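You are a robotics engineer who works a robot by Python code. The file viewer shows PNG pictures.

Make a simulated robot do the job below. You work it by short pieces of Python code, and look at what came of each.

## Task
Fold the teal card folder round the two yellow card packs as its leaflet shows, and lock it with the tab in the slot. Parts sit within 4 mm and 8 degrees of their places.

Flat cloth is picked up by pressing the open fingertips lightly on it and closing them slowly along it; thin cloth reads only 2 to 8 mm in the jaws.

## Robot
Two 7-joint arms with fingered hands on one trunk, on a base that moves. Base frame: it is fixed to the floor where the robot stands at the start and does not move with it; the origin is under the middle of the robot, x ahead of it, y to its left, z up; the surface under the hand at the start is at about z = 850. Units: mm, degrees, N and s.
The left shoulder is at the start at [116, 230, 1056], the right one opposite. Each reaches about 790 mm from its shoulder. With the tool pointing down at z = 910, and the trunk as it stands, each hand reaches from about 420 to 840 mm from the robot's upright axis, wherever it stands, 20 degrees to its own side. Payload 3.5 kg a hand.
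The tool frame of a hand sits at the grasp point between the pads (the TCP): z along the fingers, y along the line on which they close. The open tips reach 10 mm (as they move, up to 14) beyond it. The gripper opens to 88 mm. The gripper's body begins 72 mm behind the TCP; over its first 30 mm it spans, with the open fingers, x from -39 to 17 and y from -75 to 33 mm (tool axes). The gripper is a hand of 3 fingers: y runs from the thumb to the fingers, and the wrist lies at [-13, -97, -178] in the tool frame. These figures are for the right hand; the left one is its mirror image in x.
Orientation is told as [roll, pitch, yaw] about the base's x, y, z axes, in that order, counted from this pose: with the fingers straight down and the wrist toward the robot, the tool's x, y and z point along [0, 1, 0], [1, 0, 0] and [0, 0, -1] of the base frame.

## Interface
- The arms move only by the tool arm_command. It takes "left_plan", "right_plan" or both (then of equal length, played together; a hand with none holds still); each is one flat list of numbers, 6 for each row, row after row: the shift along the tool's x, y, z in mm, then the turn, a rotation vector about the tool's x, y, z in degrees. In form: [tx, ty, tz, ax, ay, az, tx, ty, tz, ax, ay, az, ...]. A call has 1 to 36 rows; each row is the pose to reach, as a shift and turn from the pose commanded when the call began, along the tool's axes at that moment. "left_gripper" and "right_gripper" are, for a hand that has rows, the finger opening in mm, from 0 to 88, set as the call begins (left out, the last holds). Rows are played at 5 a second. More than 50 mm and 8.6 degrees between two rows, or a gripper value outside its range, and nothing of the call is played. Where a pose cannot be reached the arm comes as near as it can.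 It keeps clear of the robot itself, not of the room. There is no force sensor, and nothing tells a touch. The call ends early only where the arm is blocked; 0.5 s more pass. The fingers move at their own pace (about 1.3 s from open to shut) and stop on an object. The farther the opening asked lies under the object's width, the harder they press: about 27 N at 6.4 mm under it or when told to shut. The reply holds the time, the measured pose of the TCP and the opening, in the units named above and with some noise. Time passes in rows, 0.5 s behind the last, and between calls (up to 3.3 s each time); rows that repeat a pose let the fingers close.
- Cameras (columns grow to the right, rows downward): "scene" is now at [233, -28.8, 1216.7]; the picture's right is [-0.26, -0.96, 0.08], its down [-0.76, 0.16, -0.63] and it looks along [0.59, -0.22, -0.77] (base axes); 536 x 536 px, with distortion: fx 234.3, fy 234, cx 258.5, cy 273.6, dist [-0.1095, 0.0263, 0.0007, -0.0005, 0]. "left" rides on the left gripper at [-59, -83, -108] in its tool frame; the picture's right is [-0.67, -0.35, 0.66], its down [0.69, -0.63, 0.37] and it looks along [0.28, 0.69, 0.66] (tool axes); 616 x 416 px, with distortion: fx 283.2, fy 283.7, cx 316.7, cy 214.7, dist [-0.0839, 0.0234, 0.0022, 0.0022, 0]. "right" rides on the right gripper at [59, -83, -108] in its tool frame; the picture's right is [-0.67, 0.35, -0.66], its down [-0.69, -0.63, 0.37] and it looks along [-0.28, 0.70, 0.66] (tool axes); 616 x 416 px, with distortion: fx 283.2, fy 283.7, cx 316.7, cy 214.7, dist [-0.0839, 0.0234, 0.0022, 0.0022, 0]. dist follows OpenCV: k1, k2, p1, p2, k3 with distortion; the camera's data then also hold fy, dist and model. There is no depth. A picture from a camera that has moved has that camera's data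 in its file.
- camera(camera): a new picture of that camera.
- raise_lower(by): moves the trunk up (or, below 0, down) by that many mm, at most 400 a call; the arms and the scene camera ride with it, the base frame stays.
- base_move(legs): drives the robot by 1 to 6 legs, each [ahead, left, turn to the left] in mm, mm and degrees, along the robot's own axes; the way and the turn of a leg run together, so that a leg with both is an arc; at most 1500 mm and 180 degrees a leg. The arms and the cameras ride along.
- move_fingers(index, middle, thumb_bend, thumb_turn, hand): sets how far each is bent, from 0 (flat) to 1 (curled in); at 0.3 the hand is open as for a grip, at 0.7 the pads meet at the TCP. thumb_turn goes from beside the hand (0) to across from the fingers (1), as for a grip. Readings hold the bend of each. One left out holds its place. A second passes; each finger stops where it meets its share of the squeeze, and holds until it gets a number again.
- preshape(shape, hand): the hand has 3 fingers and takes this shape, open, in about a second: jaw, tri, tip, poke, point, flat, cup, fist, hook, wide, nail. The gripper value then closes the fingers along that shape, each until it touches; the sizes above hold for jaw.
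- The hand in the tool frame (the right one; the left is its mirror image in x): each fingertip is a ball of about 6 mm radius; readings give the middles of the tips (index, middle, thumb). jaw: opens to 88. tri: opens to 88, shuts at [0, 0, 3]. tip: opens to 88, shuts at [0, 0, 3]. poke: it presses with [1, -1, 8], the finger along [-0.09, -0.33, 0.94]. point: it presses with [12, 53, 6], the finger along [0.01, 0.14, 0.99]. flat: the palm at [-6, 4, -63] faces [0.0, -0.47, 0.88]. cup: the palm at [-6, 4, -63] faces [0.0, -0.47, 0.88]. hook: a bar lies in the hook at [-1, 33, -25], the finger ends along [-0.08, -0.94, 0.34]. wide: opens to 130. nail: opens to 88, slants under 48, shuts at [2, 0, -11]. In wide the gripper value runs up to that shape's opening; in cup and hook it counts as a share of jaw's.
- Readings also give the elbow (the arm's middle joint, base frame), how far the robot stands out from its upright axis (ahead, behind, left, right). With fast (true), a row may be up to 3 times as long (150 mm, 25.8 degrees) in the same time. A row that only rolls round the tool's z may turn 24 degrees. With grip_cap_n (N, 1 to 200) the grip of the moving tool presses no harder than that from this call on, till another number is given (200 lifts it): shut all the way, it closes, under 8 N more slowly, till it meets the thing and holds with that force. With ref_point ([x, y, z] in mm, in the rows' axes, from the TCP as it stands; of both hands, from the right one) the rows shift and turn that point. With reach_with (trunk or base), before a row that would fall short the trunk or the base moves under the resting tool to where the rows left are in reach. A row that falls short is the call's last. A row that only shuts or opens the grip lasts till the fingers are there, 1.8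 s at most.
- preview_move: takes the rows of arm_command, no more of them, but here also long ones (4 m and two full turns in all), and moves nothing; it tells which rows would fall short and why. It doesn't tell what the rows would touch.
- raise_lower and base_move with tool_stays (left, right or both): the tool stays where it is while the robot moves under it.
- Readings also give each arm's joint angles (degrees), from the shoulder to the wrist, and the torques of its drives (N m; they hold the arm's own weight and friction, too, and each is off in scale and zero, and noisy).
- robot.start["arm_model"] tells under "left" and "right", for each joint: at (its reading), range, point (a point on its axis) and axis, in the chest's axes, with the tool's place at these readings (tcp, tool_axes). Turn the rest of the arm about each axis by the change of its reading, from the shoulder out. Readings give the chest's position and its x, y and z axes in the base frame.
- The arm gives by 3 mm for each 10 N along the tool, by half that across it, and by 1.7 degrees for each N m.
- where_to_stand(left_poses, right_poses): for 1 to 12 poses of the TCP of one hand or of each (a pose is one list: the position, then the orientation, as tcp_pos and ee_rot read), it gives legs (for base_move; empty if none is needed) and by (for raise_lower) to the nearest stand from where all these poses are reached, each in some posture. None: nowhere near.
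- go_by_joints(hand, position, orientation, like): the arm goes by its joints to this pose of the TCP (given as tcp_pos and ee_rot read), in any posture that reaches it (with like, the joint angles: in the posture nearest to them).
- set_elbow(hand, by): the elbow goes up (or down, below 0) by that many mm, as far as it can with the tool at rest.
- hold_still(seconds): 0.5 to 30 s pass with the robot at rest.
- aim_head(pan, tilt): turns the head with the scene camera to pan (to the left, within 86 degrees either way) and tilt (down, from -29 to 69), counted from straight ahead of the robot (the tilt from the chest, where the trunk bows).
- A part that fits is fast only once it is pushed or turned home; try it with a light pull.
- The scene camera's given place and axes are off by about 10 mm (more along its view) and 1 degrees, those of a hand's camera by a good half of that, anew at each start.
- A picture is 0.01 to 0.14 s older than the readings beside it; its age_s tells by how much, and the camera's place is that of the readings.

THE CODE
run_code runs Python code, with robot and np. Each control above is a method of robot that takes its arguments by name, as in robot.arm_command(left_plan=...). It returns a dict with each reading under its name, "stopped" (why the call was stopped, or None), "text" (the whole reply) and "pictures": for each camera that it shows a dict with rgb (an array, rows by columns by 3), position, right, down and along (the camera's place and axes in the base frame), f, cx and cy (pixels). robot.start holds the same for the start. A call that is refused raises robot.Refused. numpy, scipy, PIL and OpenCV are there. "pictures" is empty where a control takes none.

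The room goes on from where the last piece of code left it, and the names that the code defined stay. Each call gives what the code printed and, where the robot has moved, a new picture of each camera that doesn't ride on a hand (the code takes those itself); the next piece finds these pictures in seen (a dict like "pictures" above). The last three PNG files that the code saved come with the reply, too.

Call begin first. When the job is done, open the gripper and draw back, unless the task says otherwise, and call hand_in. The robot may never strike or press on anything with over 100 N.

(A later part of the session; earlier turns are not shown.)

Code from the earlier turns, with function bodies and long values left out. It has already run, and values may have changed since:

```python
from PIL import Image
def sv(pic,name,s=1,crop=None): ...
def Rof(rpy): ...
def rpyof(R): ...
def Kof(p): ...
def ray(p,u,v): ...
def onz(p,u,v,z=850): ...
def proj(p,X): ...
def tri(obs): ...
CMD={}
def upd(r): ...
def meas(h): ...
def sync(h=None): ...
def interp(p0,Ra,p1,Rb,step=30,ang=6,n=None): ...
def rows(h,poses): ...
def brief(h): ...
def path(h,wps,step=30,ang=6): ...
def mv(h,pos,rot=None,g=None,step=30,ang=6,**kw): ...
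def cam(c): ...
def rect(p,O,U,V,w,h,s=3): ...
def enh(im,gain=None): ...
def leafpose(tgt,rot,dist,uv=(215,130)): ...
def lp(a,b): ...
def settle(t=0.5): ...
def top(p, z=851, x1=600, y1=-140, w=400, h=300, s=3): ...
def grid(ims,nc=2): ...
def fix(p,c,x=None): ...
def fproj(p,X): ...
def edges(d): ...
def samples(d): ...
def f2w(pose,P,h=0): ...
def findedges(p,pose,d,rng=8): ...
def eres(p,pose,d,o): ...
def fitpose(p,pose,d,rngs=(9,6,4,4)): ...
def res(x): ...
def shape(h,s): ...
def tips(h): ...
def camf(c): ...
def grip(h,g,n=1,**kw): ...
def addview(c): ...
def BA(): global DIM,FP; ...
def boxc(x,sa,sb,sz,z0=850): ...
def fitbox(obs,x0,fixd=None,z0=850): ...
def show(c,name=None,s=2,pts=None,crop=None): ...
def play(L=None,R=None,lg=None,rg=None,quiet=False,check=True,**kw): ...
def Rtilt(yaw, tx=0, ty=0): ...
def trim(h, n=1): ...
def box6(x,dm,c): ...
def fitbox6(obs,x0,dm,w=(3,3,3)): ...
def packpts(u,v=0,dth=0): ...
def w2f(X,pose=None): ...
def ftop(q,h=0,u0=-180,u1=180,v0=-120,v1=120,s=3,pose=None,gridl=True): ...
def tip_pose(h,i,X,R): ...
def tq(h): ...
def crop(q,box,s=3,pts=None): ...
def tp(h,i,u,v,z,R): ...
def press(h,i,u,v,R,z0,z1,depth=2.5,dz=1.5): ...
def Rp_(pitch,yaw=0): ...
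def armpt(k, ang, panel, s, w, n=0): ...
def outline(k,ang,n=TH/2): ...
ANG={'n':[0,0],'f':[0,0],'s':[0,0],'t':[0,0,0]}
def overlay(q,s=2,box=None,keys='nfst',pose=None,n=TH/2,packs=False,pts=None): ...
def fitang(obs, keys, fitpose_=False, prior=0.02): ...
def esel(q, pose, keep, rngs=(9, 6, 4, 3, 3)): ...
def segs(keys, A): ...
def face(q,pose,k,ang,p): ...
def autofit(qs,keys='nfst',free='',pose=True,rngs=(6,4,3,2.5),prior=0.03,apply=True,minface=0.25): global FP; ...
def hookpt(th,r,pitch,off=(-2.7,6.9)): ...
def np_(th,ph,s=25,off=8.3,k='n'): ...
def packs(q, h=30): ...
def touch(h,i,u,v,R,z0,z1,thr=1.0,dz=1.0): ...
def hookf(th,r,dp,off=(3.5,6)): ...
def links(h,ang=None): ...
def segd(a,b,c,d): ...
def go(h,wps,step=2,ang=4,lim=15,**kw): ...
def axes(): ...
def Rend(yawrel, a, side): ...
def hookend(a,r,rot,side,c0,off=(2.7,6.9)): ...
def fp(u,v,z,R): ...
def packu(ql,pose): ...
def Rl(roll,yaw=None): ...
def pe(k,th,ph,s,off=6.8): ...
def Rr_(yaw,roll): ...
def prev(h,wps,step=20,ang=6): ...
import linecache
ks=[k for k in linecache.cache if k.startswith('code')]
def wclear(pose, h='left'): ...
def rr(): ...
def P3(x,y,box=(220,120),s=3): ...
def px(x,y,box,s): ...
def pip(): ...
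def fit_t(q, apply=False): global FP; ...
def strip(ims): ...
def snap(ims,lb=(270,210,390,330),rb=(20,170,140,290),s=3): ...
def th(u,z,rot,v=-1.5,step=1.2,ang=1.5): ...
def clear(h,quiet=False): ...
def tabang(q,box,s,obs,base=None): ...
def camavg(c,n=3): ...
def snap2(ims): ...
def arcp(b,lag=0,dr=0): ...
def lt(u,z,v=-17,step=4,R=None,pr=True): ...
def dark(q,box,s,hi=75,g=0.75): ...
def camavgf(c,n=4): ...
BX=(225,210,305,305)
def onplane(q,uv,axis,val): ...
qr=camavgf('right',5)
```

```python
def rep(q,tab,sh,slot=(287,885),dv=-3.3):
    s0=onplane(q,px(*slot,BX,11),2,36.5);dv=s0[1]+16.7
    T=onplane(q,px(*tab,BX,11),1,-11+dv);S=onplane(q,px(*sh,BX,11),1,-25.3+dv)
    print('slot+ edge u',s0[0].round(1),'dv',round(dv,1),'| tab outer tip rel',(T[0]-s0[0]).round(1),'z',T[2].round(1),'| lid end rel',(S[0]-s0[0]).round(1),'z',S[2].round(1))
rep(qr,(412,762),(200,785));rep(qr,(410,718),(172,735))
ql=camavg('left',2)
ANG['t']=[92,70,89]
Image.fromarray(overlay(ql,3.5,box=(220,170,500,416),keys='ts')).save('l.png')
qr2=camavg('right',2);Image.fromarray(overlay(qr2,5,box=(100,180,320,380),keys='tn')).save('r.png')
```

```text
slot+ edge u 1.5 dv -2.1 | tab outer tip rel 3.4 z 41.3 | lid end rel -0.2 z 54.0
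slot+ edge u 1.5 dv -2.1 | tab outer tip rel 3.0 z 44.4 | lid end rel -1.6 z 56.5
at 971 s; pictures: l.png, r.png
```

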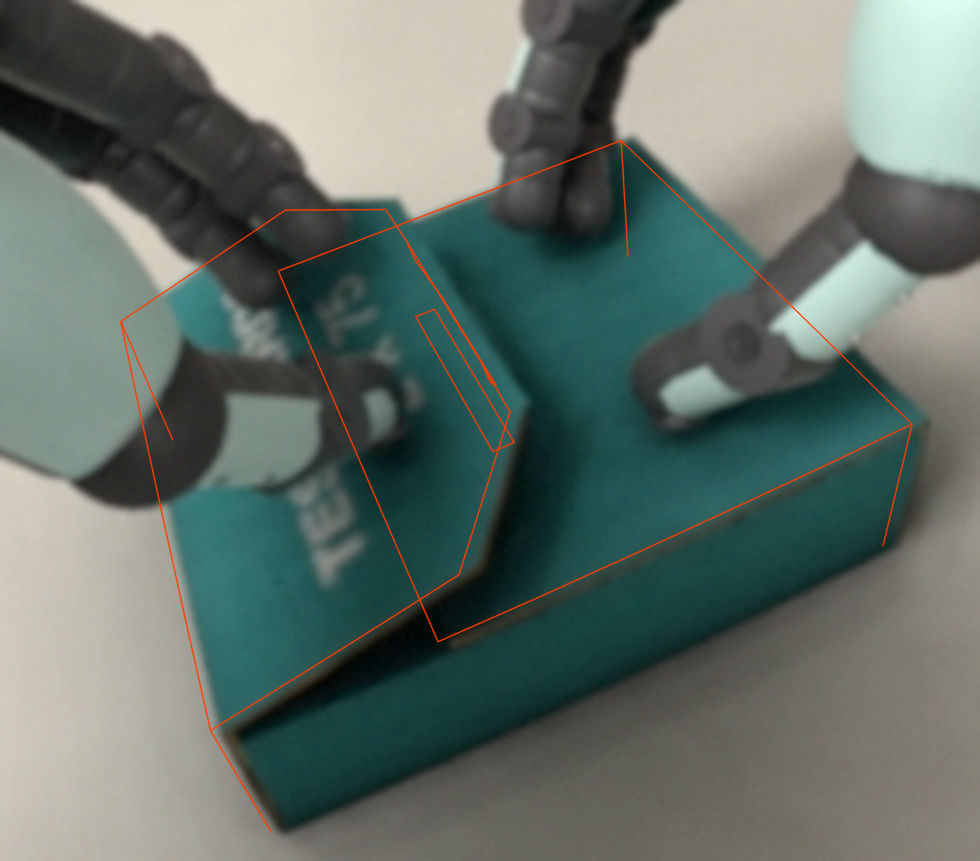

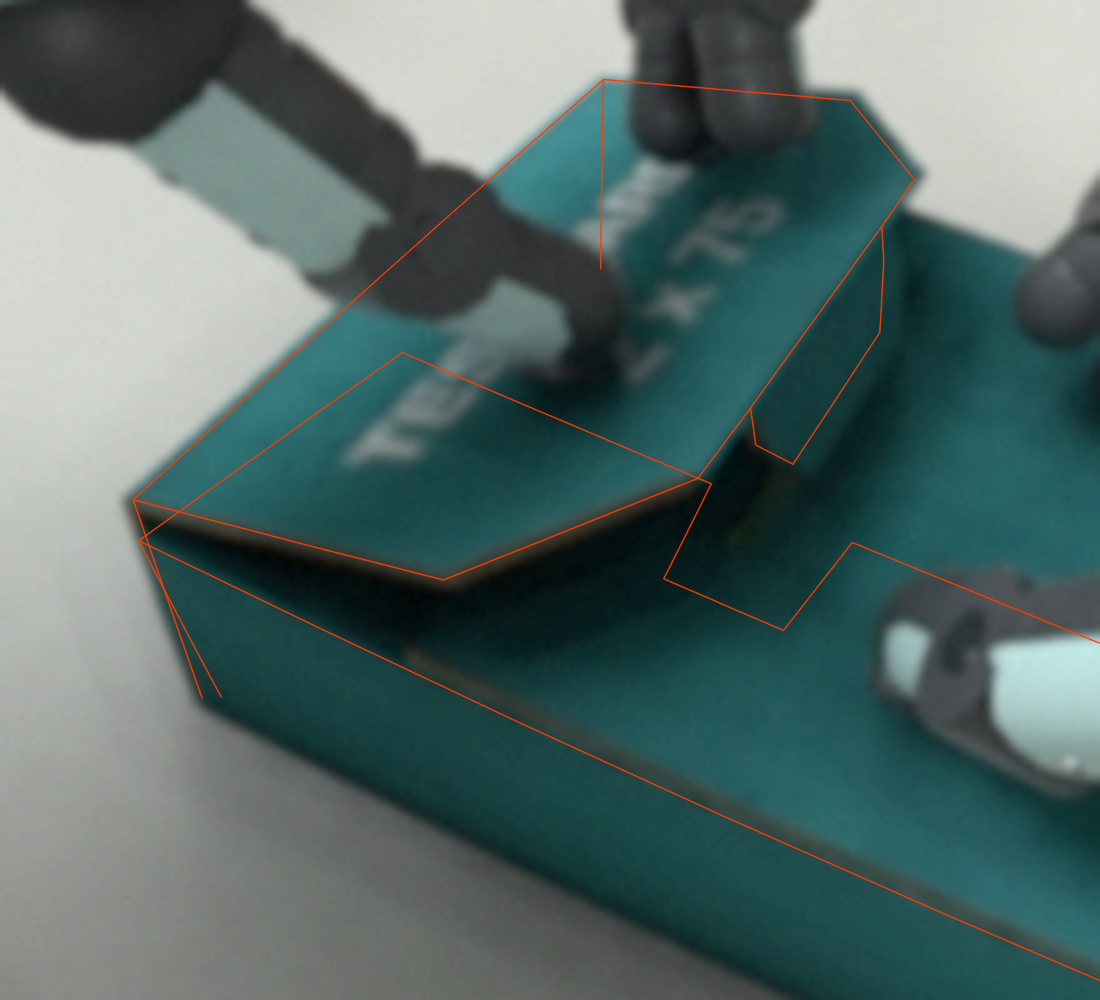

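```python
p,R=CMD['right'];U,V=axes()
go('right',[(p+U*4.5+[0,0,0.8],R)],step=0.8,quiet=True)
print(w2f(tips('right')).round(1).tolist(),tq('right'))
qr=camavgf('right',5)
Image.fromarray(dark(qr,BX,11)).save('r.png')
ql=camavg('left',2)
Image.fromarray(overlay(ql,3.5,box=(220,170,500,416),keys='ts')).save('l.png')
```

```text
[[23.7, 17.3, 50.0], [35.3, 18.6, 42.8], [28.6, -24.1, 44.0]] [ 6.81  5.95  2.6  -0.4 ]
at 973 s; pictures: scene, r.png, l.png
```

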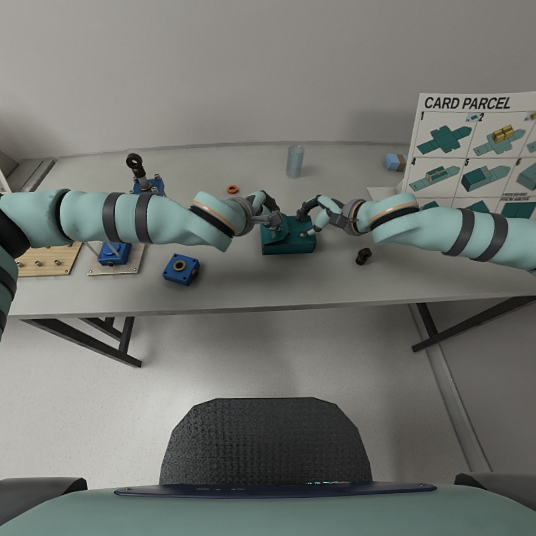

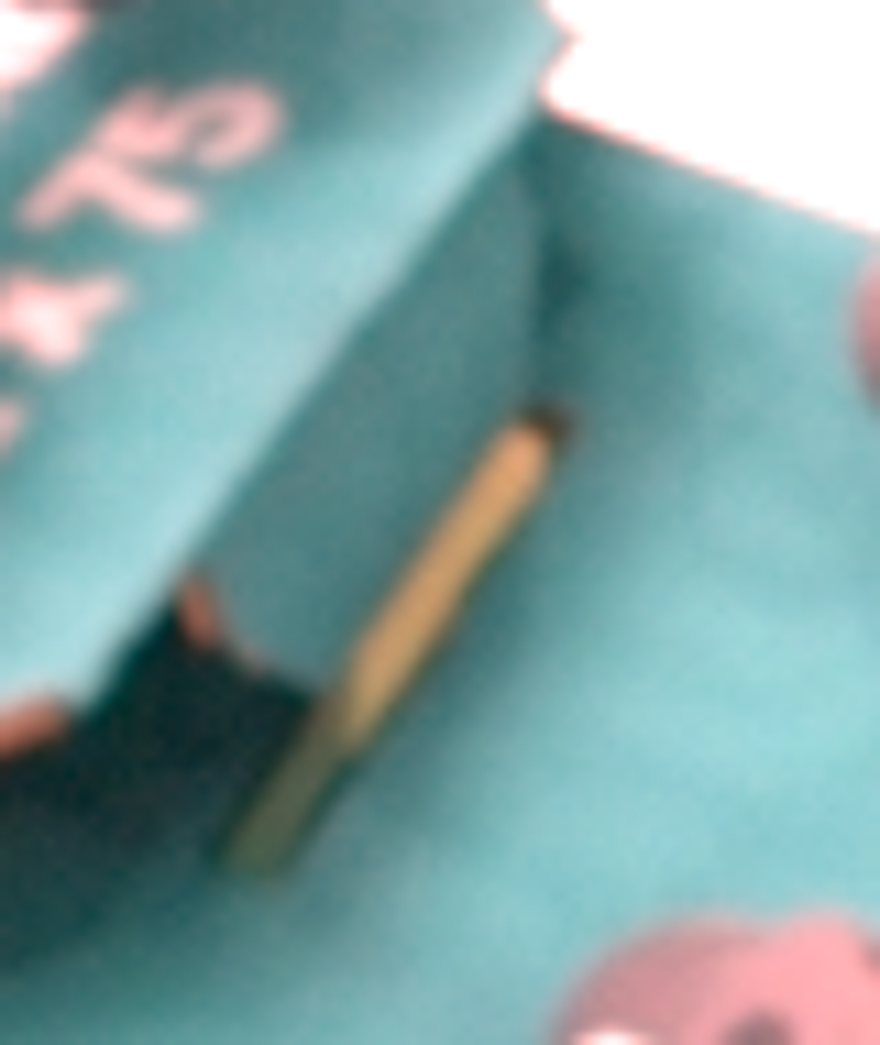

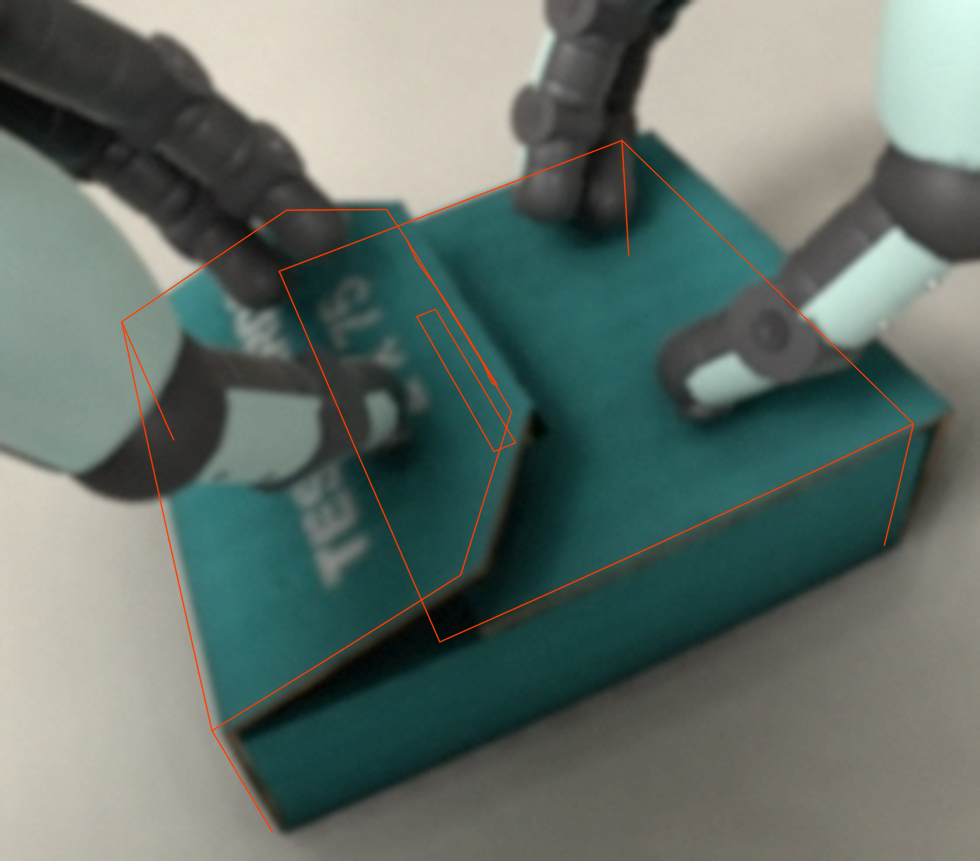

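```python
rep(qr,(325,695),(85,712),slot=(285,880))
print(onplane(qr,px(525,440,BX,11),2,30).round(1),onplane(qr,px(350,720,BX,11),2,30).round(1),onplane(qr,px(285,880,BX,11),2,36.5).round(1))
lt(-22.5,54.5,step=1)
qr=camavgf('right',4);A=[dark(qr,BX,7)]
lt(-22,51.5,step=1)
qr=camavgf('right',4);A+=[dark(qr,BX,7)]
Image.fromarray(np.hstack(A)).save('r.png')
```

```text
slot+ edge u 5.2 dv -2.1 | tab outer tip rel -1.2 z 43.3 | lid end rel -5.6 z 55.4
[ 1.1 18.5 30. ] [ 1.5 -4.1 30. ] [  5.2 -18.8  36.5]
(-22.5, 54.5) [[-16.3, 16.1, 62.0], [-27.9, 18.1, 54.1], [-20.9, -15.3, 53.8]] [8.44 3.88 6.27 1.28]
(-22, 51.5) [[-16.0, 15.0, 57.8], [-27.5, 16.9, 49.9], [-20.6, -16.4, 49.6]] [8.87 3.2  5.61 0.98]
at 975 s; pictures: scene, r.png
```

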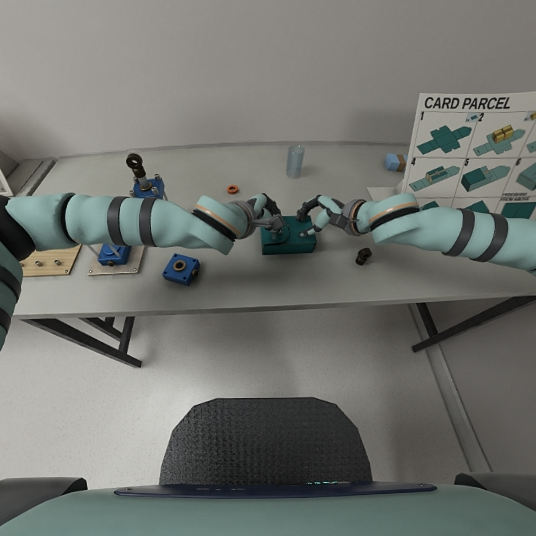

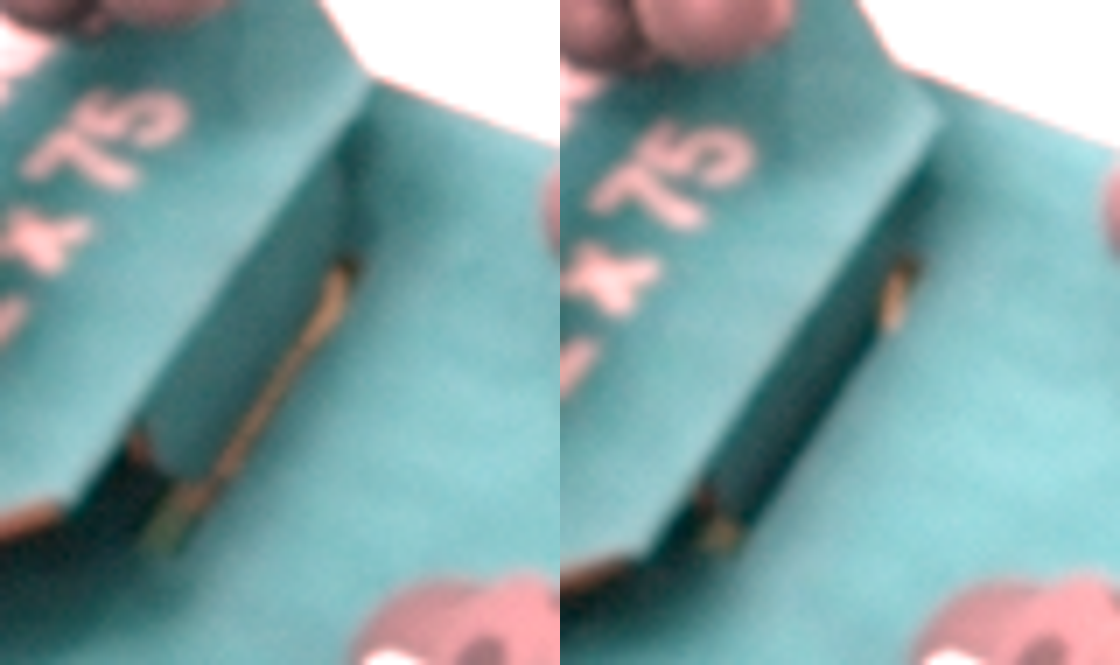

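```python
pl,Ql=CMD['left'];p,R=CMD['right']
PR=path('right',[(p-U*4.5,R)],0.75,3);n=len(PR)
PL=[(pl-U*3.0*(i+1)/n,Ql) for i in range(n)]
play(L=PL,R=PR,quiet=True)
print(w2f(tips('right')).round(1).tolist(),tq('right'));print(w2f(tips('left')).round(1).tolist(),tq('left'))
qr=camavgf('right',4)
Image.fromarray(dark(qr,BX,10)).save('r.png')
ql=camavg('left',2);ANG['t']=[90,82,92]
Image.fromarray(overlay(ql,3.5,box=(220,170,500,416),keys='ts')).save('l.png')
```

```text
[[21.0, 17.4, 50.4], [32.6, 18.7, 43.2], [25.8, -23.5, 44.4]] [8.08 4.78 2.28 0.59]
[[-19.5, 15.4, 58.5], [-31.0, 17.3, 50.6], [-24.4, -15.1, 50.6]] [8.66 4.23 5.98 2.04]
at 978 s; pictures: scene, r.png, l.png
```

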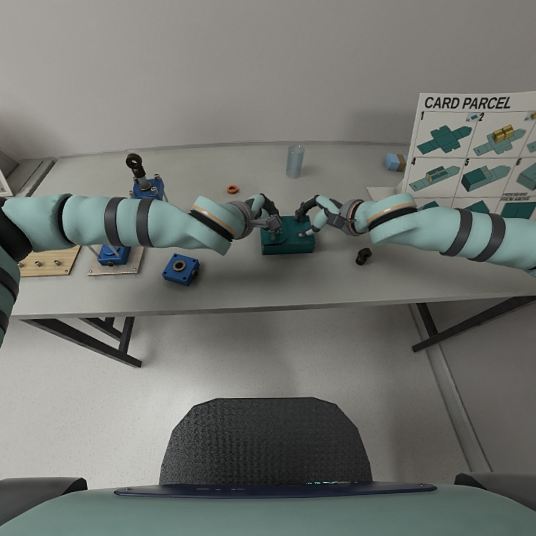

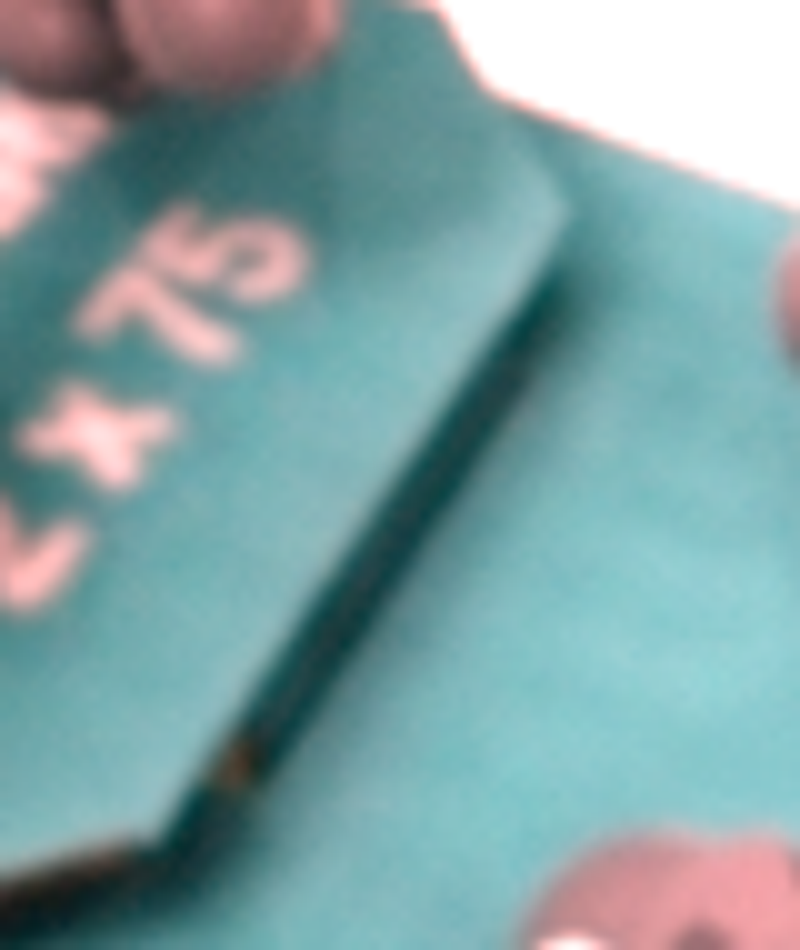

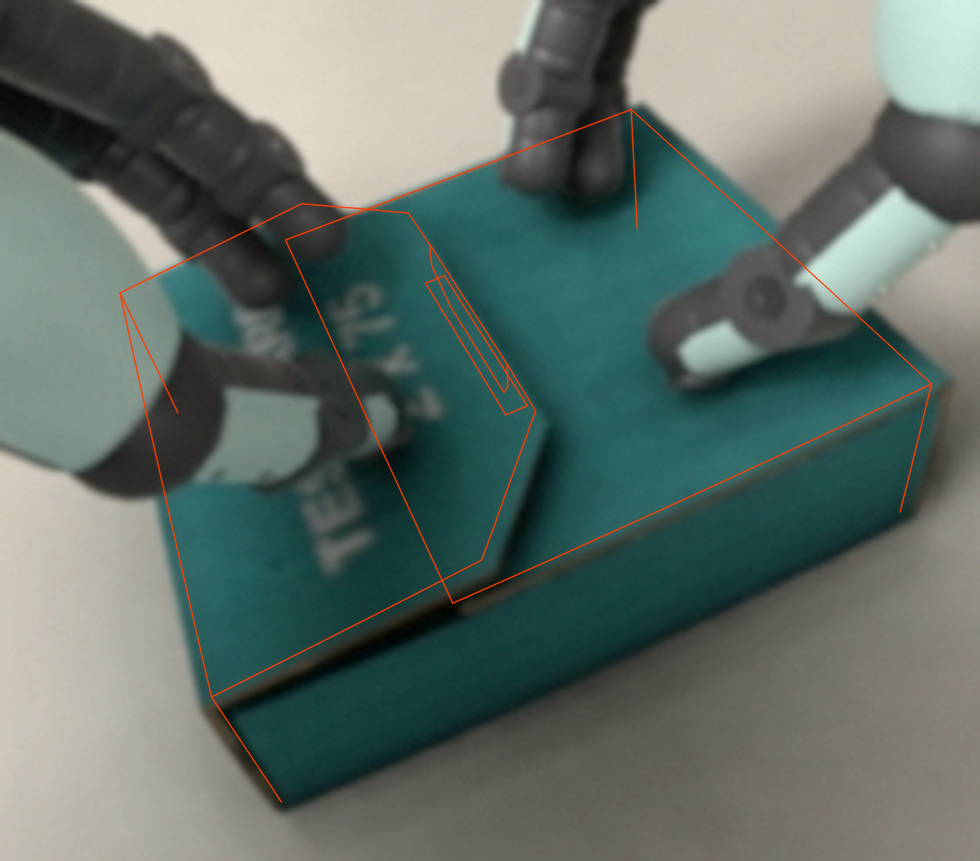

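```python
A=[]
for z in (49,47,45.5):
    lt(-25,z,step=0.8)
    qr=camavgf('right',3);A+=[dark(qr,BX,6)]
Image.fromarray(np.hstack(A)).save('r.png')
ql=camavg('left',2);ANG['t']=[90,89,92]
Image.fromarray(overlay(ql,3.5,box=(220,170,500,416),keys='')).save('l.png')
print(w2f(tips('right')).round(1).tolist(),tq('right'))
```

```text
(-25, 49) [[-19.0, 15.4, 57.8], [-30.6, 17.4, 49.9], [-23.4, -14.3, 51.9]] [9.05 4.34 6.29 1.99]
(-25, 47) [[-18.8, 16.3, 54.0], [-30.4, 18.3, 46.1], [-23.1, -13.4, 48.1]] [8.1  3.14 5.04 1.58]
(-25, 45.5) [[-18.6, 16.0, 54.3], [-29.5, 18.0, 45.5], [-23.5, -14.5, 47.0]] [5.86 3.58 2.49 1.06]
[[21.4, 17.2, 50.5], [33.0, 18.5, 43.3], [26.1, -24.6, 43.5]] [7.99 4.39 2.32 0.55]
at 981 s; pictures: scene, r.png, l.png
```

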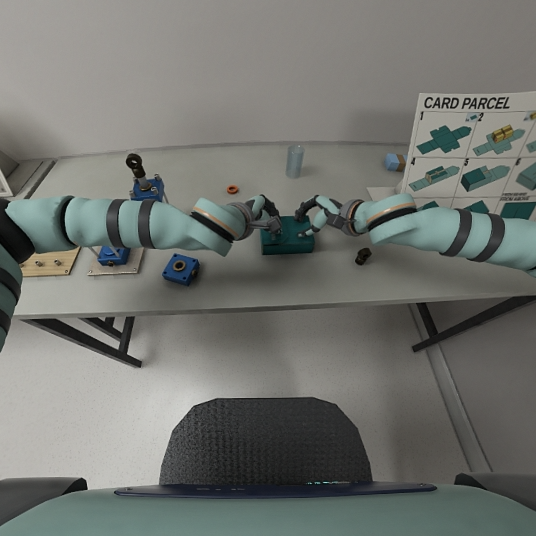

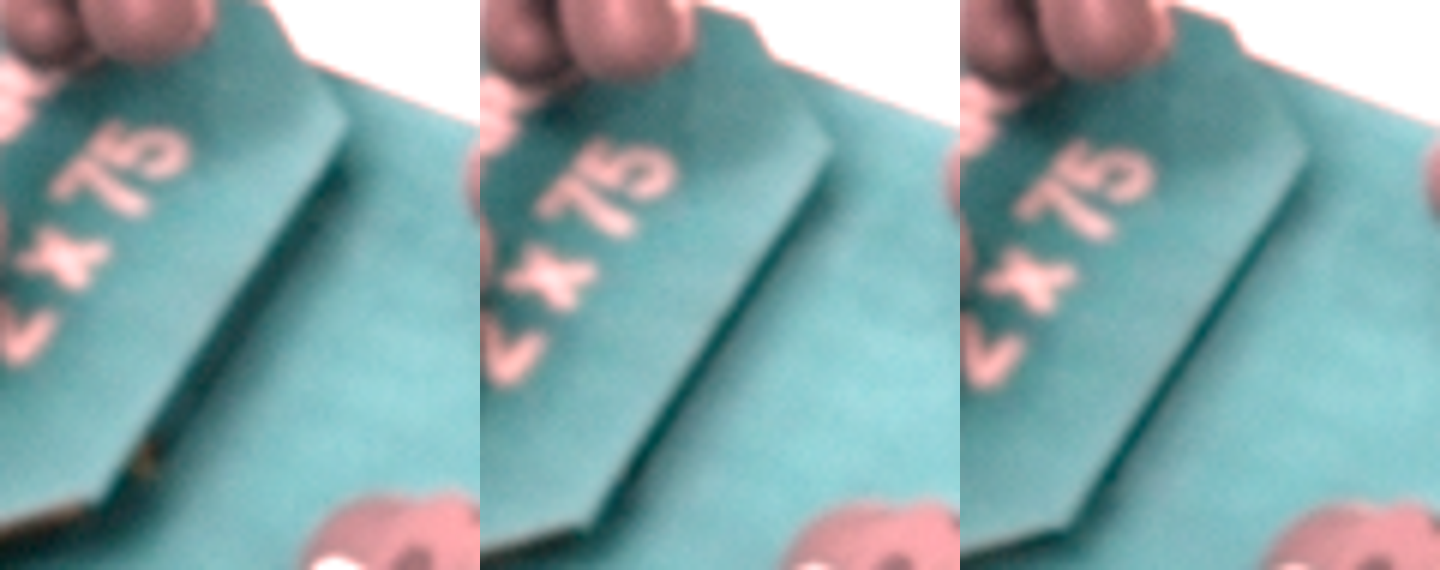

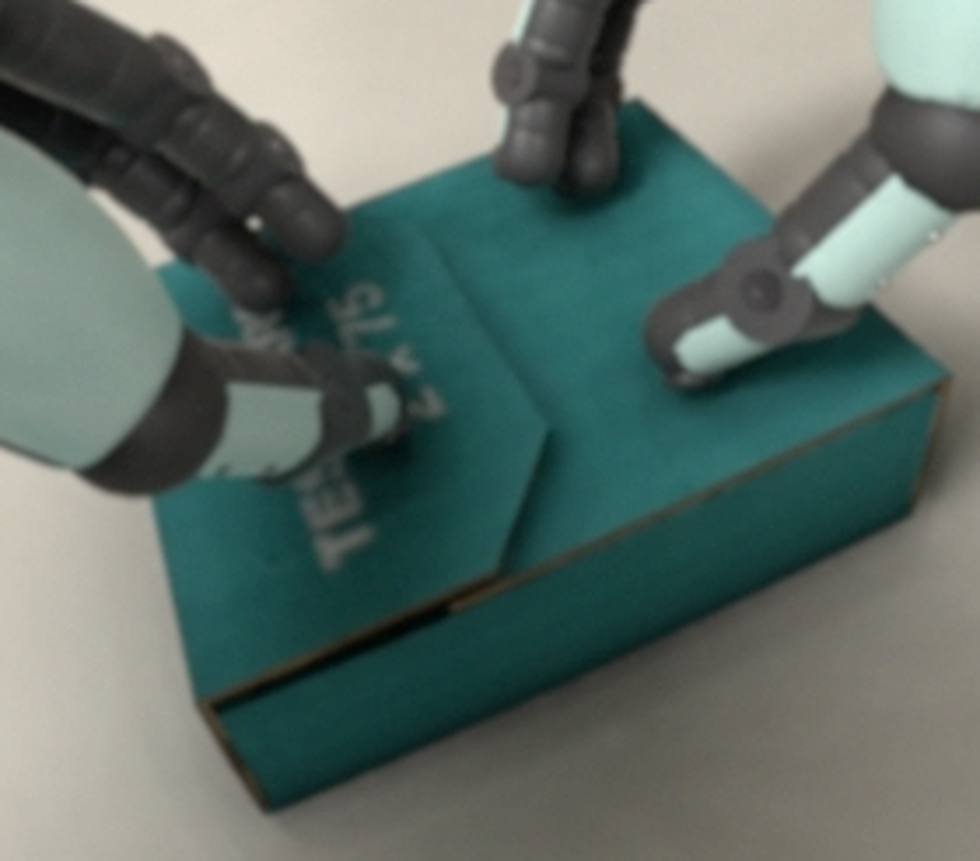

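```python
lt(-25,44,step=0.8);settle(1)
qr=camavgf('right',3);A=[dark(qr,BX,6)]
for z in (49,55):
    lt(-25,z,step=1.2);settle(0.6)
    qr=camavgf('right',3);A+=[dark(qr,BX,6)]
Image.fromarray(np.hstack(A)).save('r.png')
ql=camavg('left',2)
Image.fromarray(overlay(ql,3.5,box=(220,170,500,416),keys='')).save('l.png')
```

```text
(-25, 44) [[-18.5, 16.5, 53.8], [-30.4, 19.1, 46.8], [-22.1, -15.2, 47.4]] [6.03 3.87 2.46 0.66]
(-25, 49) [[-19.6, 17.3, 56.2], [-31.0, 18.2, 47.3], [-25.2, -15.2, 46.6]] [8.98 4.14 6.45 2.08]
(-25, 55) [[-20.3, 16.2, 63.0], [-31.2, 17.4, 55.0], [-23.8, -14.7, 55.6]] [9.26 3.48 6.43 1.15]
at 986 s; pictures: scene, r.png, l.png
```

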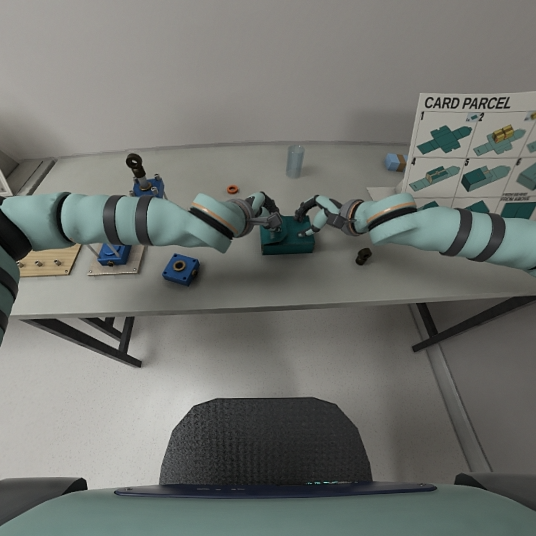

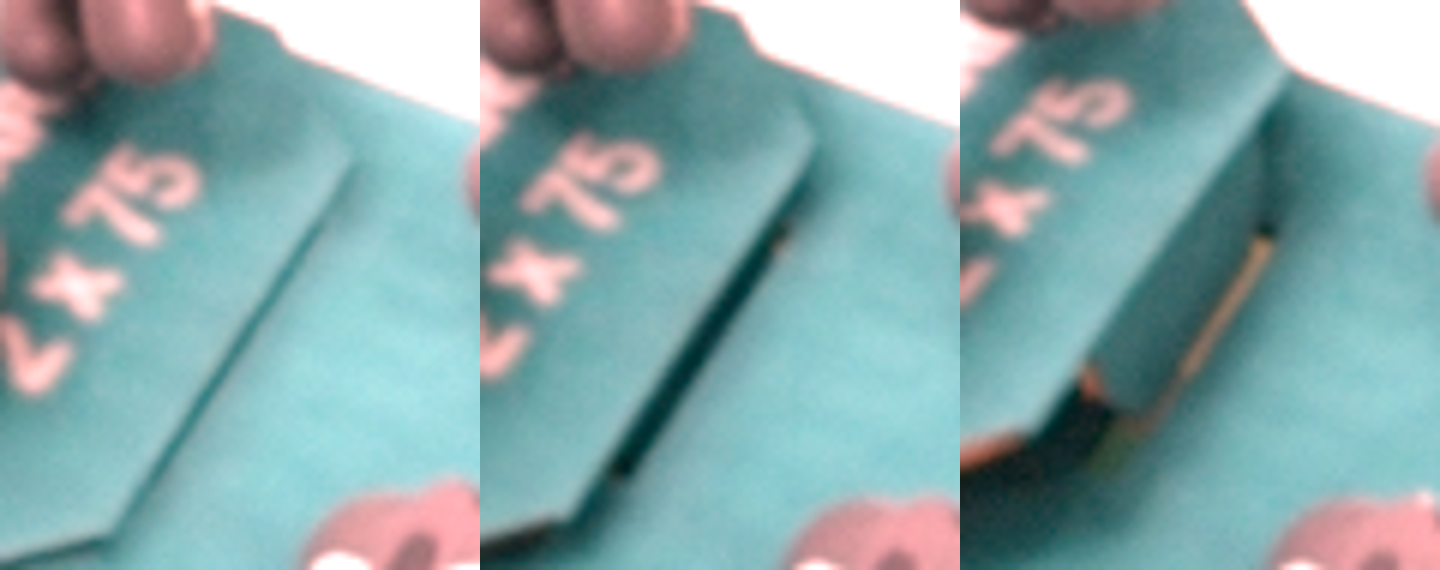

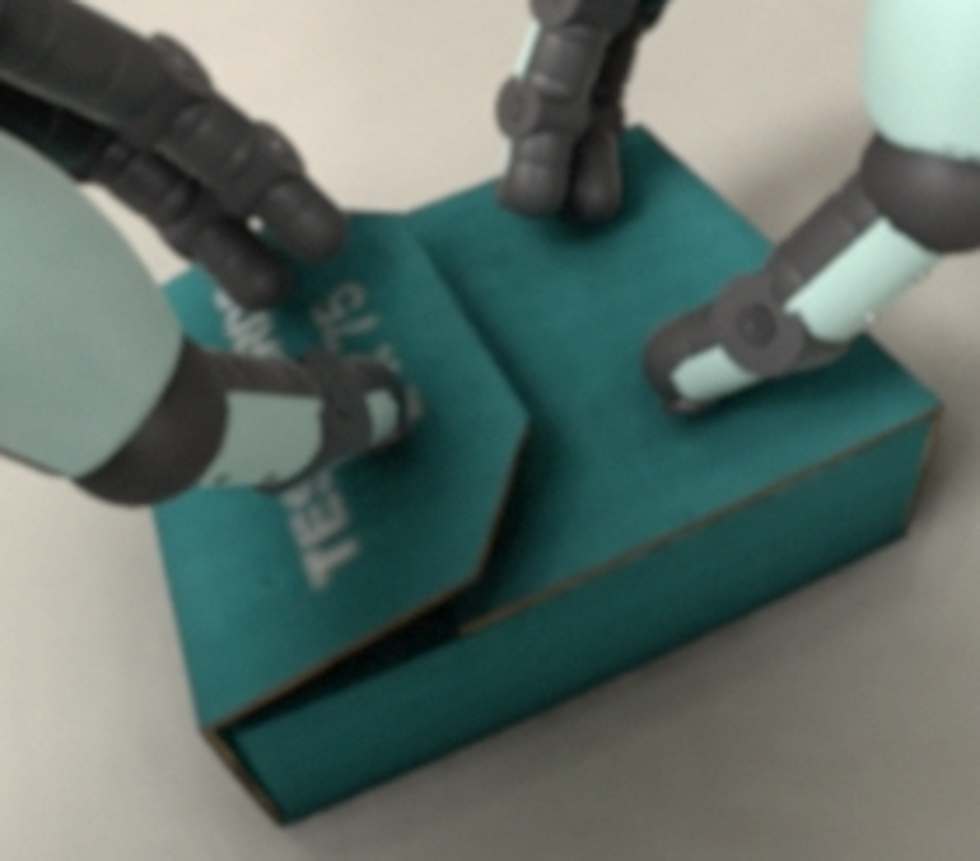

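```python
import glob
print([(f,Image.open(f).size) for f in glob.glob('*.png')])
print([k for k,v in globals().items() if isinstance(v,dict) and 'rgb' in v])
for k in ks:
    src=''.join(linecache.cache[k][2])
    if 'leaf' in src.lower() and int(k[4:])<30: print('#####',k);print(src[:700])
```

```text
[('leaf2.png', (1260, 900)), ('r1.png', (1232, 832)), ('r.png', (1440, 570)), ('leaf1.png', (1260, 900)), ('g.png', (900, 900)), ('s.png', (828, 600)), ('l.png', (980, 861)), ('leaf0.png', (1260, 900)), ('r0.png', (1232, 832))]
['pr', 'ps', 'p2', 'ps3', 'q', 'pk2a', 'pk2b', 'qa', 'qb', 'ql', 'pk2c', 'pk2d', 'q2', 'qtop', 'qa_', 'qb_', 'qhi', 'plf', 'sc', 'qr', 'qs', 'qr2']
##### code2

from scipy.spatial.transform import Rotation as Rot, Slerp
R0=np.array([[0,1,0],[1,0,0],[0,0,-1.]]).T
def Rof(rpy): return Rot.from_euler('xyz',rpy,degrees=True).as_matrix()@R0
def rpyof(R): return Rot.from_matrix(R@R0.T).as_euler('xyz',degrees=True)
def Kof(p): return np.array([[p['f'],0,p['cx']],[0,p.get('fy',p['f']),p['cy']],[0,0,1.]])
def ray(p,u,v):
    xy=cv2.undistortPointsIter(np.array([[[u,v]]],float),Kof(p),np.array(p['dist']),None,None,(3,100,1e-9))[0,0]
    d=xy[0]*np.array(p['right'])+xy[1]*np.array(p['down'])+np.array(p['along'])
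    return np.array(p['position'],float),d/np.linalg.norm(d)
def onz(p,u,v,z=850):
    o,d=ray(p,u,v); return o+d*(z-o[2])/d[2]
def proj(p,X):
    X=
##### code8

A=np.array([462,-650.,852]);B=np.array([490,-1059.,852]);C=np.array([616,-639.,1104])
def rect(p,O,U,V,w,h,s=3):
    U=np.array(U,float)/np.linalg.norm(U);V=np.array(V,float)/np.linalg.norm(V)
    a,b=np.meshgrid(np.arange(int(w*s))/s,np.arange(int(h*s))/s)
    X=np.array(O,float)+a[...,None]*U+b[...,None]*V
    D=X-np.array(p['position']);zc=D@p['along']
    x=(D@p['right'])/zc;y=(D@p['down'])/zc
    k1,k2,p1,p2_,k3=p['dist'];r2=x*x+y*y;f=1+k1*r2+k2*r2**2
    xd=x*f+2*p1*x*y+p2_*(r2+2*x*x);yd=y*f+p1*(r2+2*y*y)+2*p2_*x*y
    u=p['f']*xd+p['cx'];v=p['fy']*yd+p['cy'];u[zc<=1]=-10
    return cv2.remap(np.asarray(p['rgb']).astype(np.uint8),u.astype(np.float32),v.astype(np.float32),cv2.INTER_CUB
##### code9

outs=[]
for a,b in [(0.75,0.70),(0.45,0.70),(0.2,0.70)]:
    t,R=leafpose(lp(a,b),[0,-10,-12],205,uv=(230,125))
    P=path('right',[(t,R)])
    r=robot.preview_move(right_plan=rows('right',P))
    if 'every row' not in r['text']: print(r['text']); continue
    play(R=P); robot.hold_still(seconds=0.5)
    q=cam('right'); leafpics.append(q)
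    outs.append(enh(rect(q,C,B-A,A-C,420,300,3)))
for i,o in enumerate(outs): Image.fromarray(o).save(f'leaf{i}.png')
at 986 s; pictures: none, as the robot has not moved
```

View /workdir/runs/start0/leaf0.png

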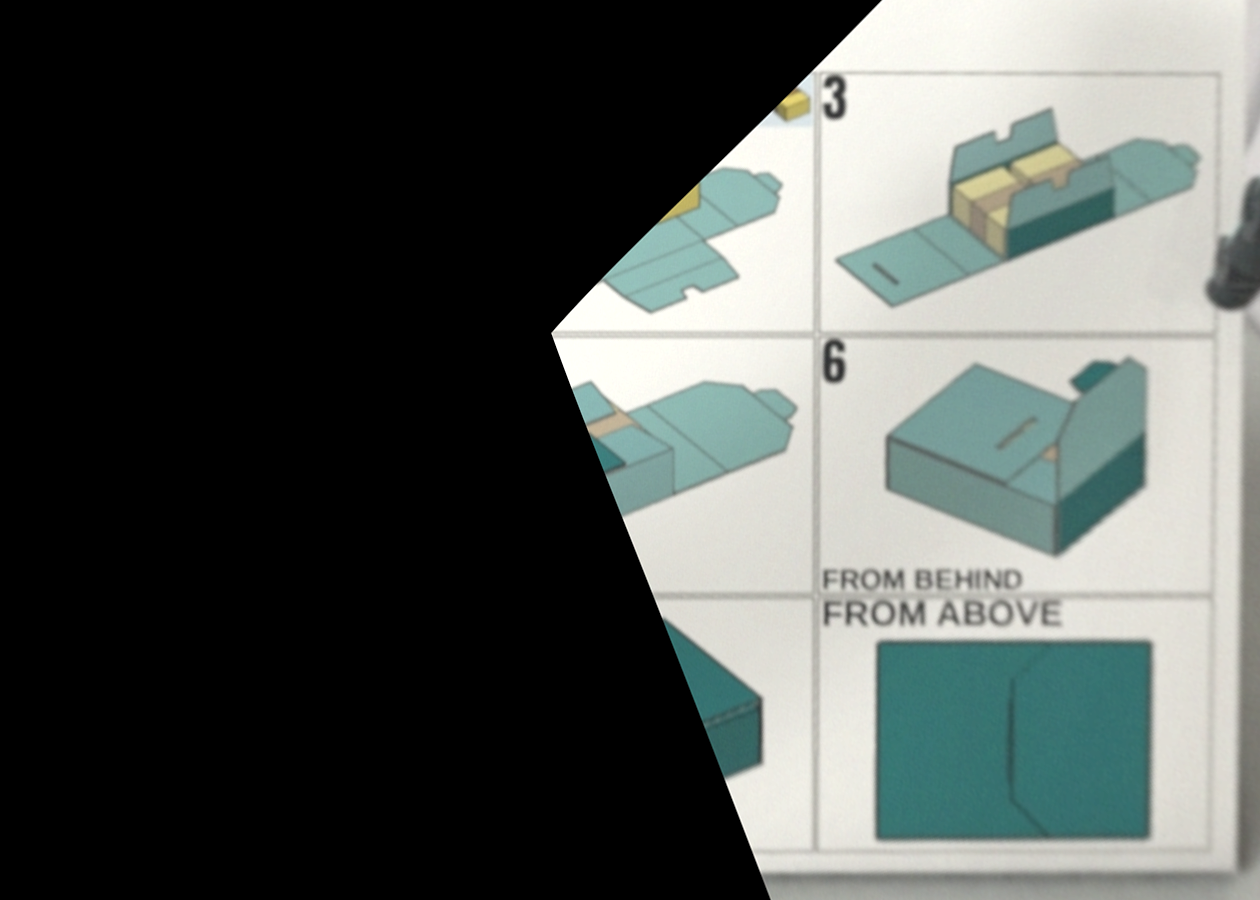

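View /workdir/runs/start0/leaf1.png

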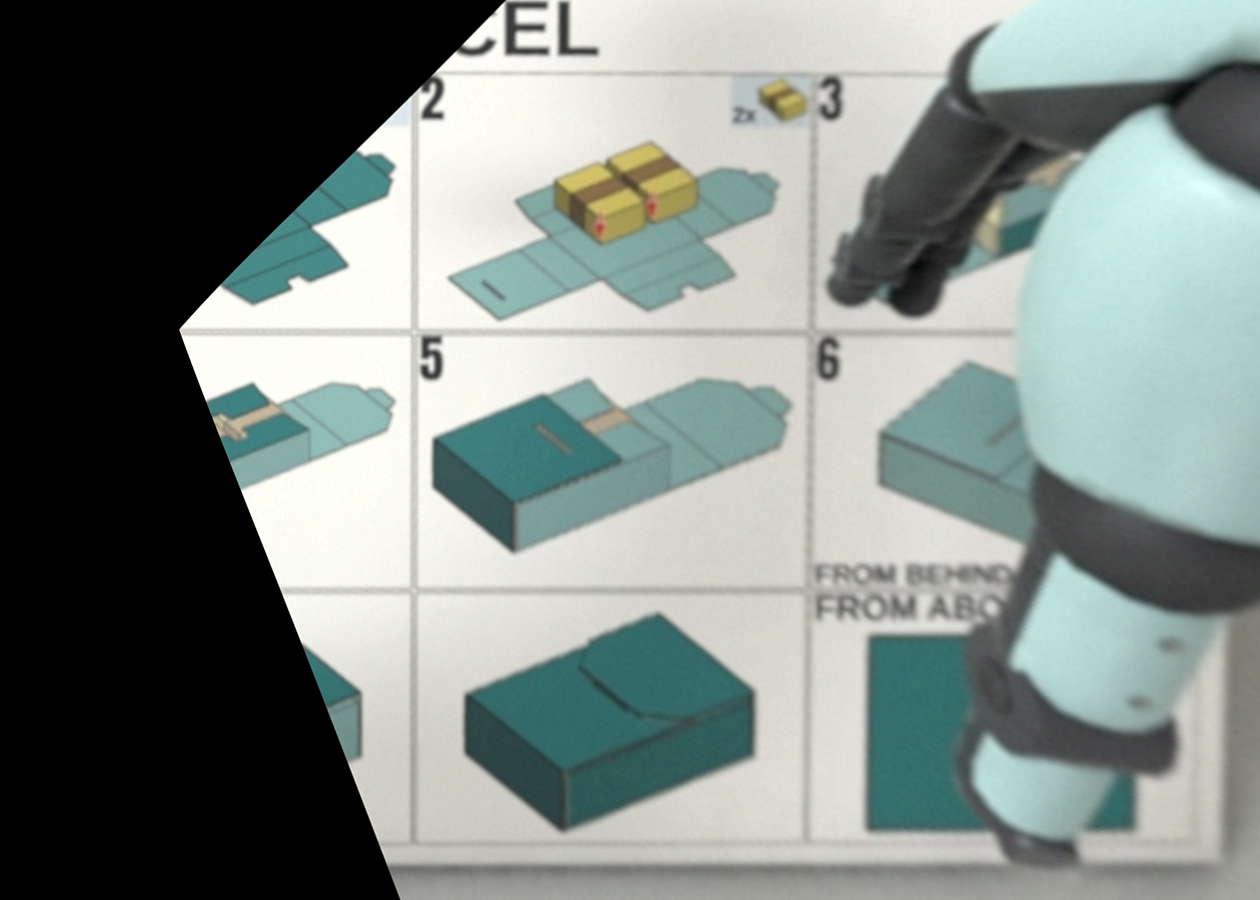

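```python
A=[]
lt(-24,51,step=1);qr=camavgf('right',3);A+=[dark(qr,BX,6)]
lt(-23,47.8,step=1);qr=camavgf('right',3);A+=[dark(qr,BX,6)]
lt(-9,47.8,step=1.5);qr=camavgf('right',3);A+=[dark(qr,BX,6)]
Image.fromarray(np.hstack(A)).save('r.png')
ql=camavg('left',2)
Image.fromarray(overlay(ql,3.5,box=(220,170,500,416),keys='')).save('l.png')
print(w2f(tips('right')).round(1).tolist(),tq('right'))
```

```text
(-24, 51) [[-17.8, 15.1, 58.2], [-28.9, 17.3, 50.5], [-21.6, -15.5, 50.9]] [8.86 3.64 6.18 1.72]
(-23, 47.8) [[-16.1, 15.1, 55.3], [-27.2, 17.3, 47.6], [-21.6, -16.5, 49.5]] [8.81 3.99 6.17 1.21]
(-9, 47.8) [[-4.4, 16.4, 55.7], [-15.5, 18.7, 48.0], [-9.9, -15.2, 49.9]] [8.62 3.01 5.89 1.88]
[[19.6, 16.3, 51.1], [31.6, 17.8, 43.9], [24.2, -26.1, 45.3]] [6.85 4.69 2.52 0.26]
at 991 s; pictures: scene, r.png, l.png
```

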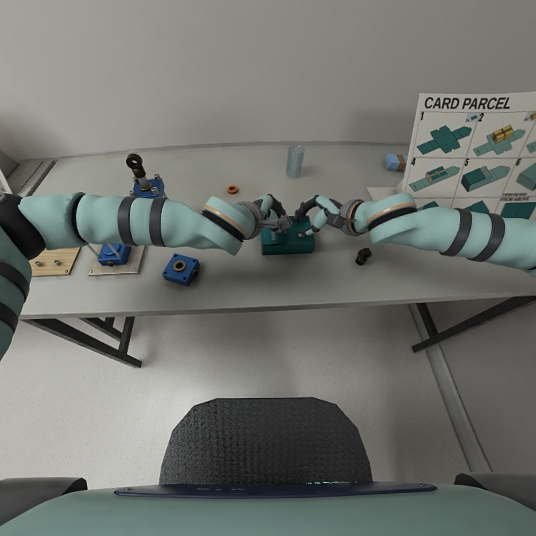

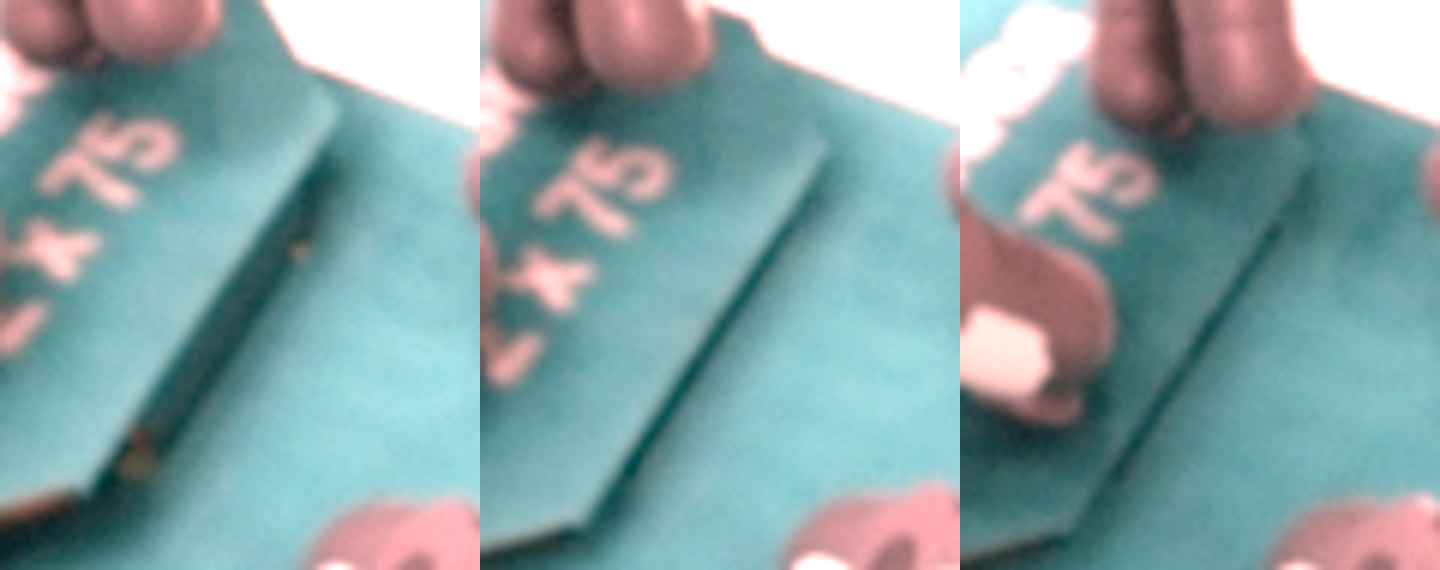

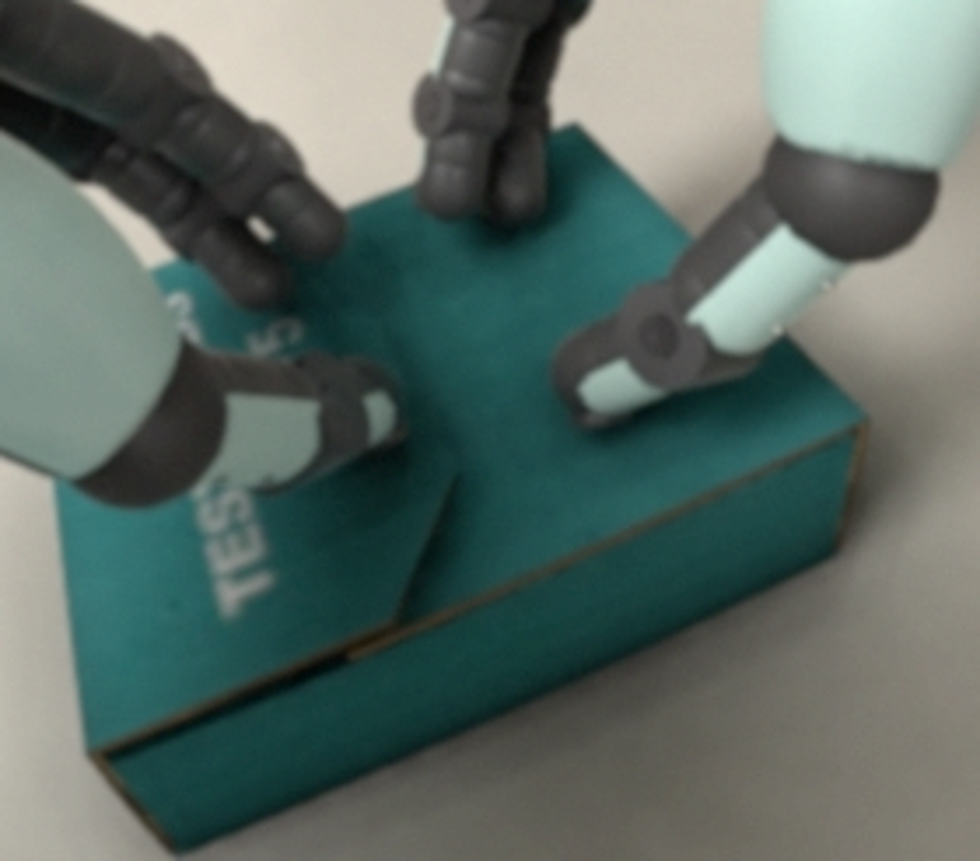

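```python
A=[]
for z in (45.5,43.5,42,40.5):
    lt(-8.5,z,step=0.8);qr=camavgf('right',2);A+=[dark(qr,BX,4)]
    print('   R',w2f(tips('right'))[1:].round(1).tolist(),tq('right'))
settle(2)
Image.fromarray(np.hstack(A)).save('r.png')
ql=camavg('left',2)
Image.fromarray(overlay(ql,3.5,box=(220,170,500,416),keys='')).save('l.png')
```

```text
(-8.5, 45.5) [[-2.9, 16.8, 53.6], [-14.0, 19.1, 45.9], [-7.5, -13.1, 47.4]] [7.97 3.01 4.98 0.96]
   R [[32.1, 17.7, 44.0], [24.7, -26.2, 45.3]] [7.48 3.76 2.69 0.53]
(-8.5, 43.5) [[-2.8, 15.9, 53.9], [-13.9, 18.2, 46.2], [-6.8, -13.8, 46.5]] [6.37 1.93 3.14 2.  ]
   R [[32.0, 17.7, 44.0], [24.6, -26.2, 45.3]] [7.77 4.03 2.69 0.6 ]
(-8.5, 42) [[-2.3, 16.1, 53.8], [-13.4, 18.4, 46.0], [-7.6, -14.1, 46.9]] [5.35 2.3  1.28 1.72]
   R [[32.0, 17.7, 44.0], [24.2, -24.4, 44.4]] [8.11 4.73 2.26 0.17]
(-8.5, 40.5) [[-2.4, 15.7, 53.8], [-13.6, 18.1, 46.0], [-7.8, -14.3, 46.7]] [ 4.19  2.19 -0.84  2.13]
   R [[31.8, 17.8, 43.9], [24.4, -26.5, 44.4]] [7.62 3.96 2.99 0.89]
at 996 s; pictures: scene, r.png, l.png
```

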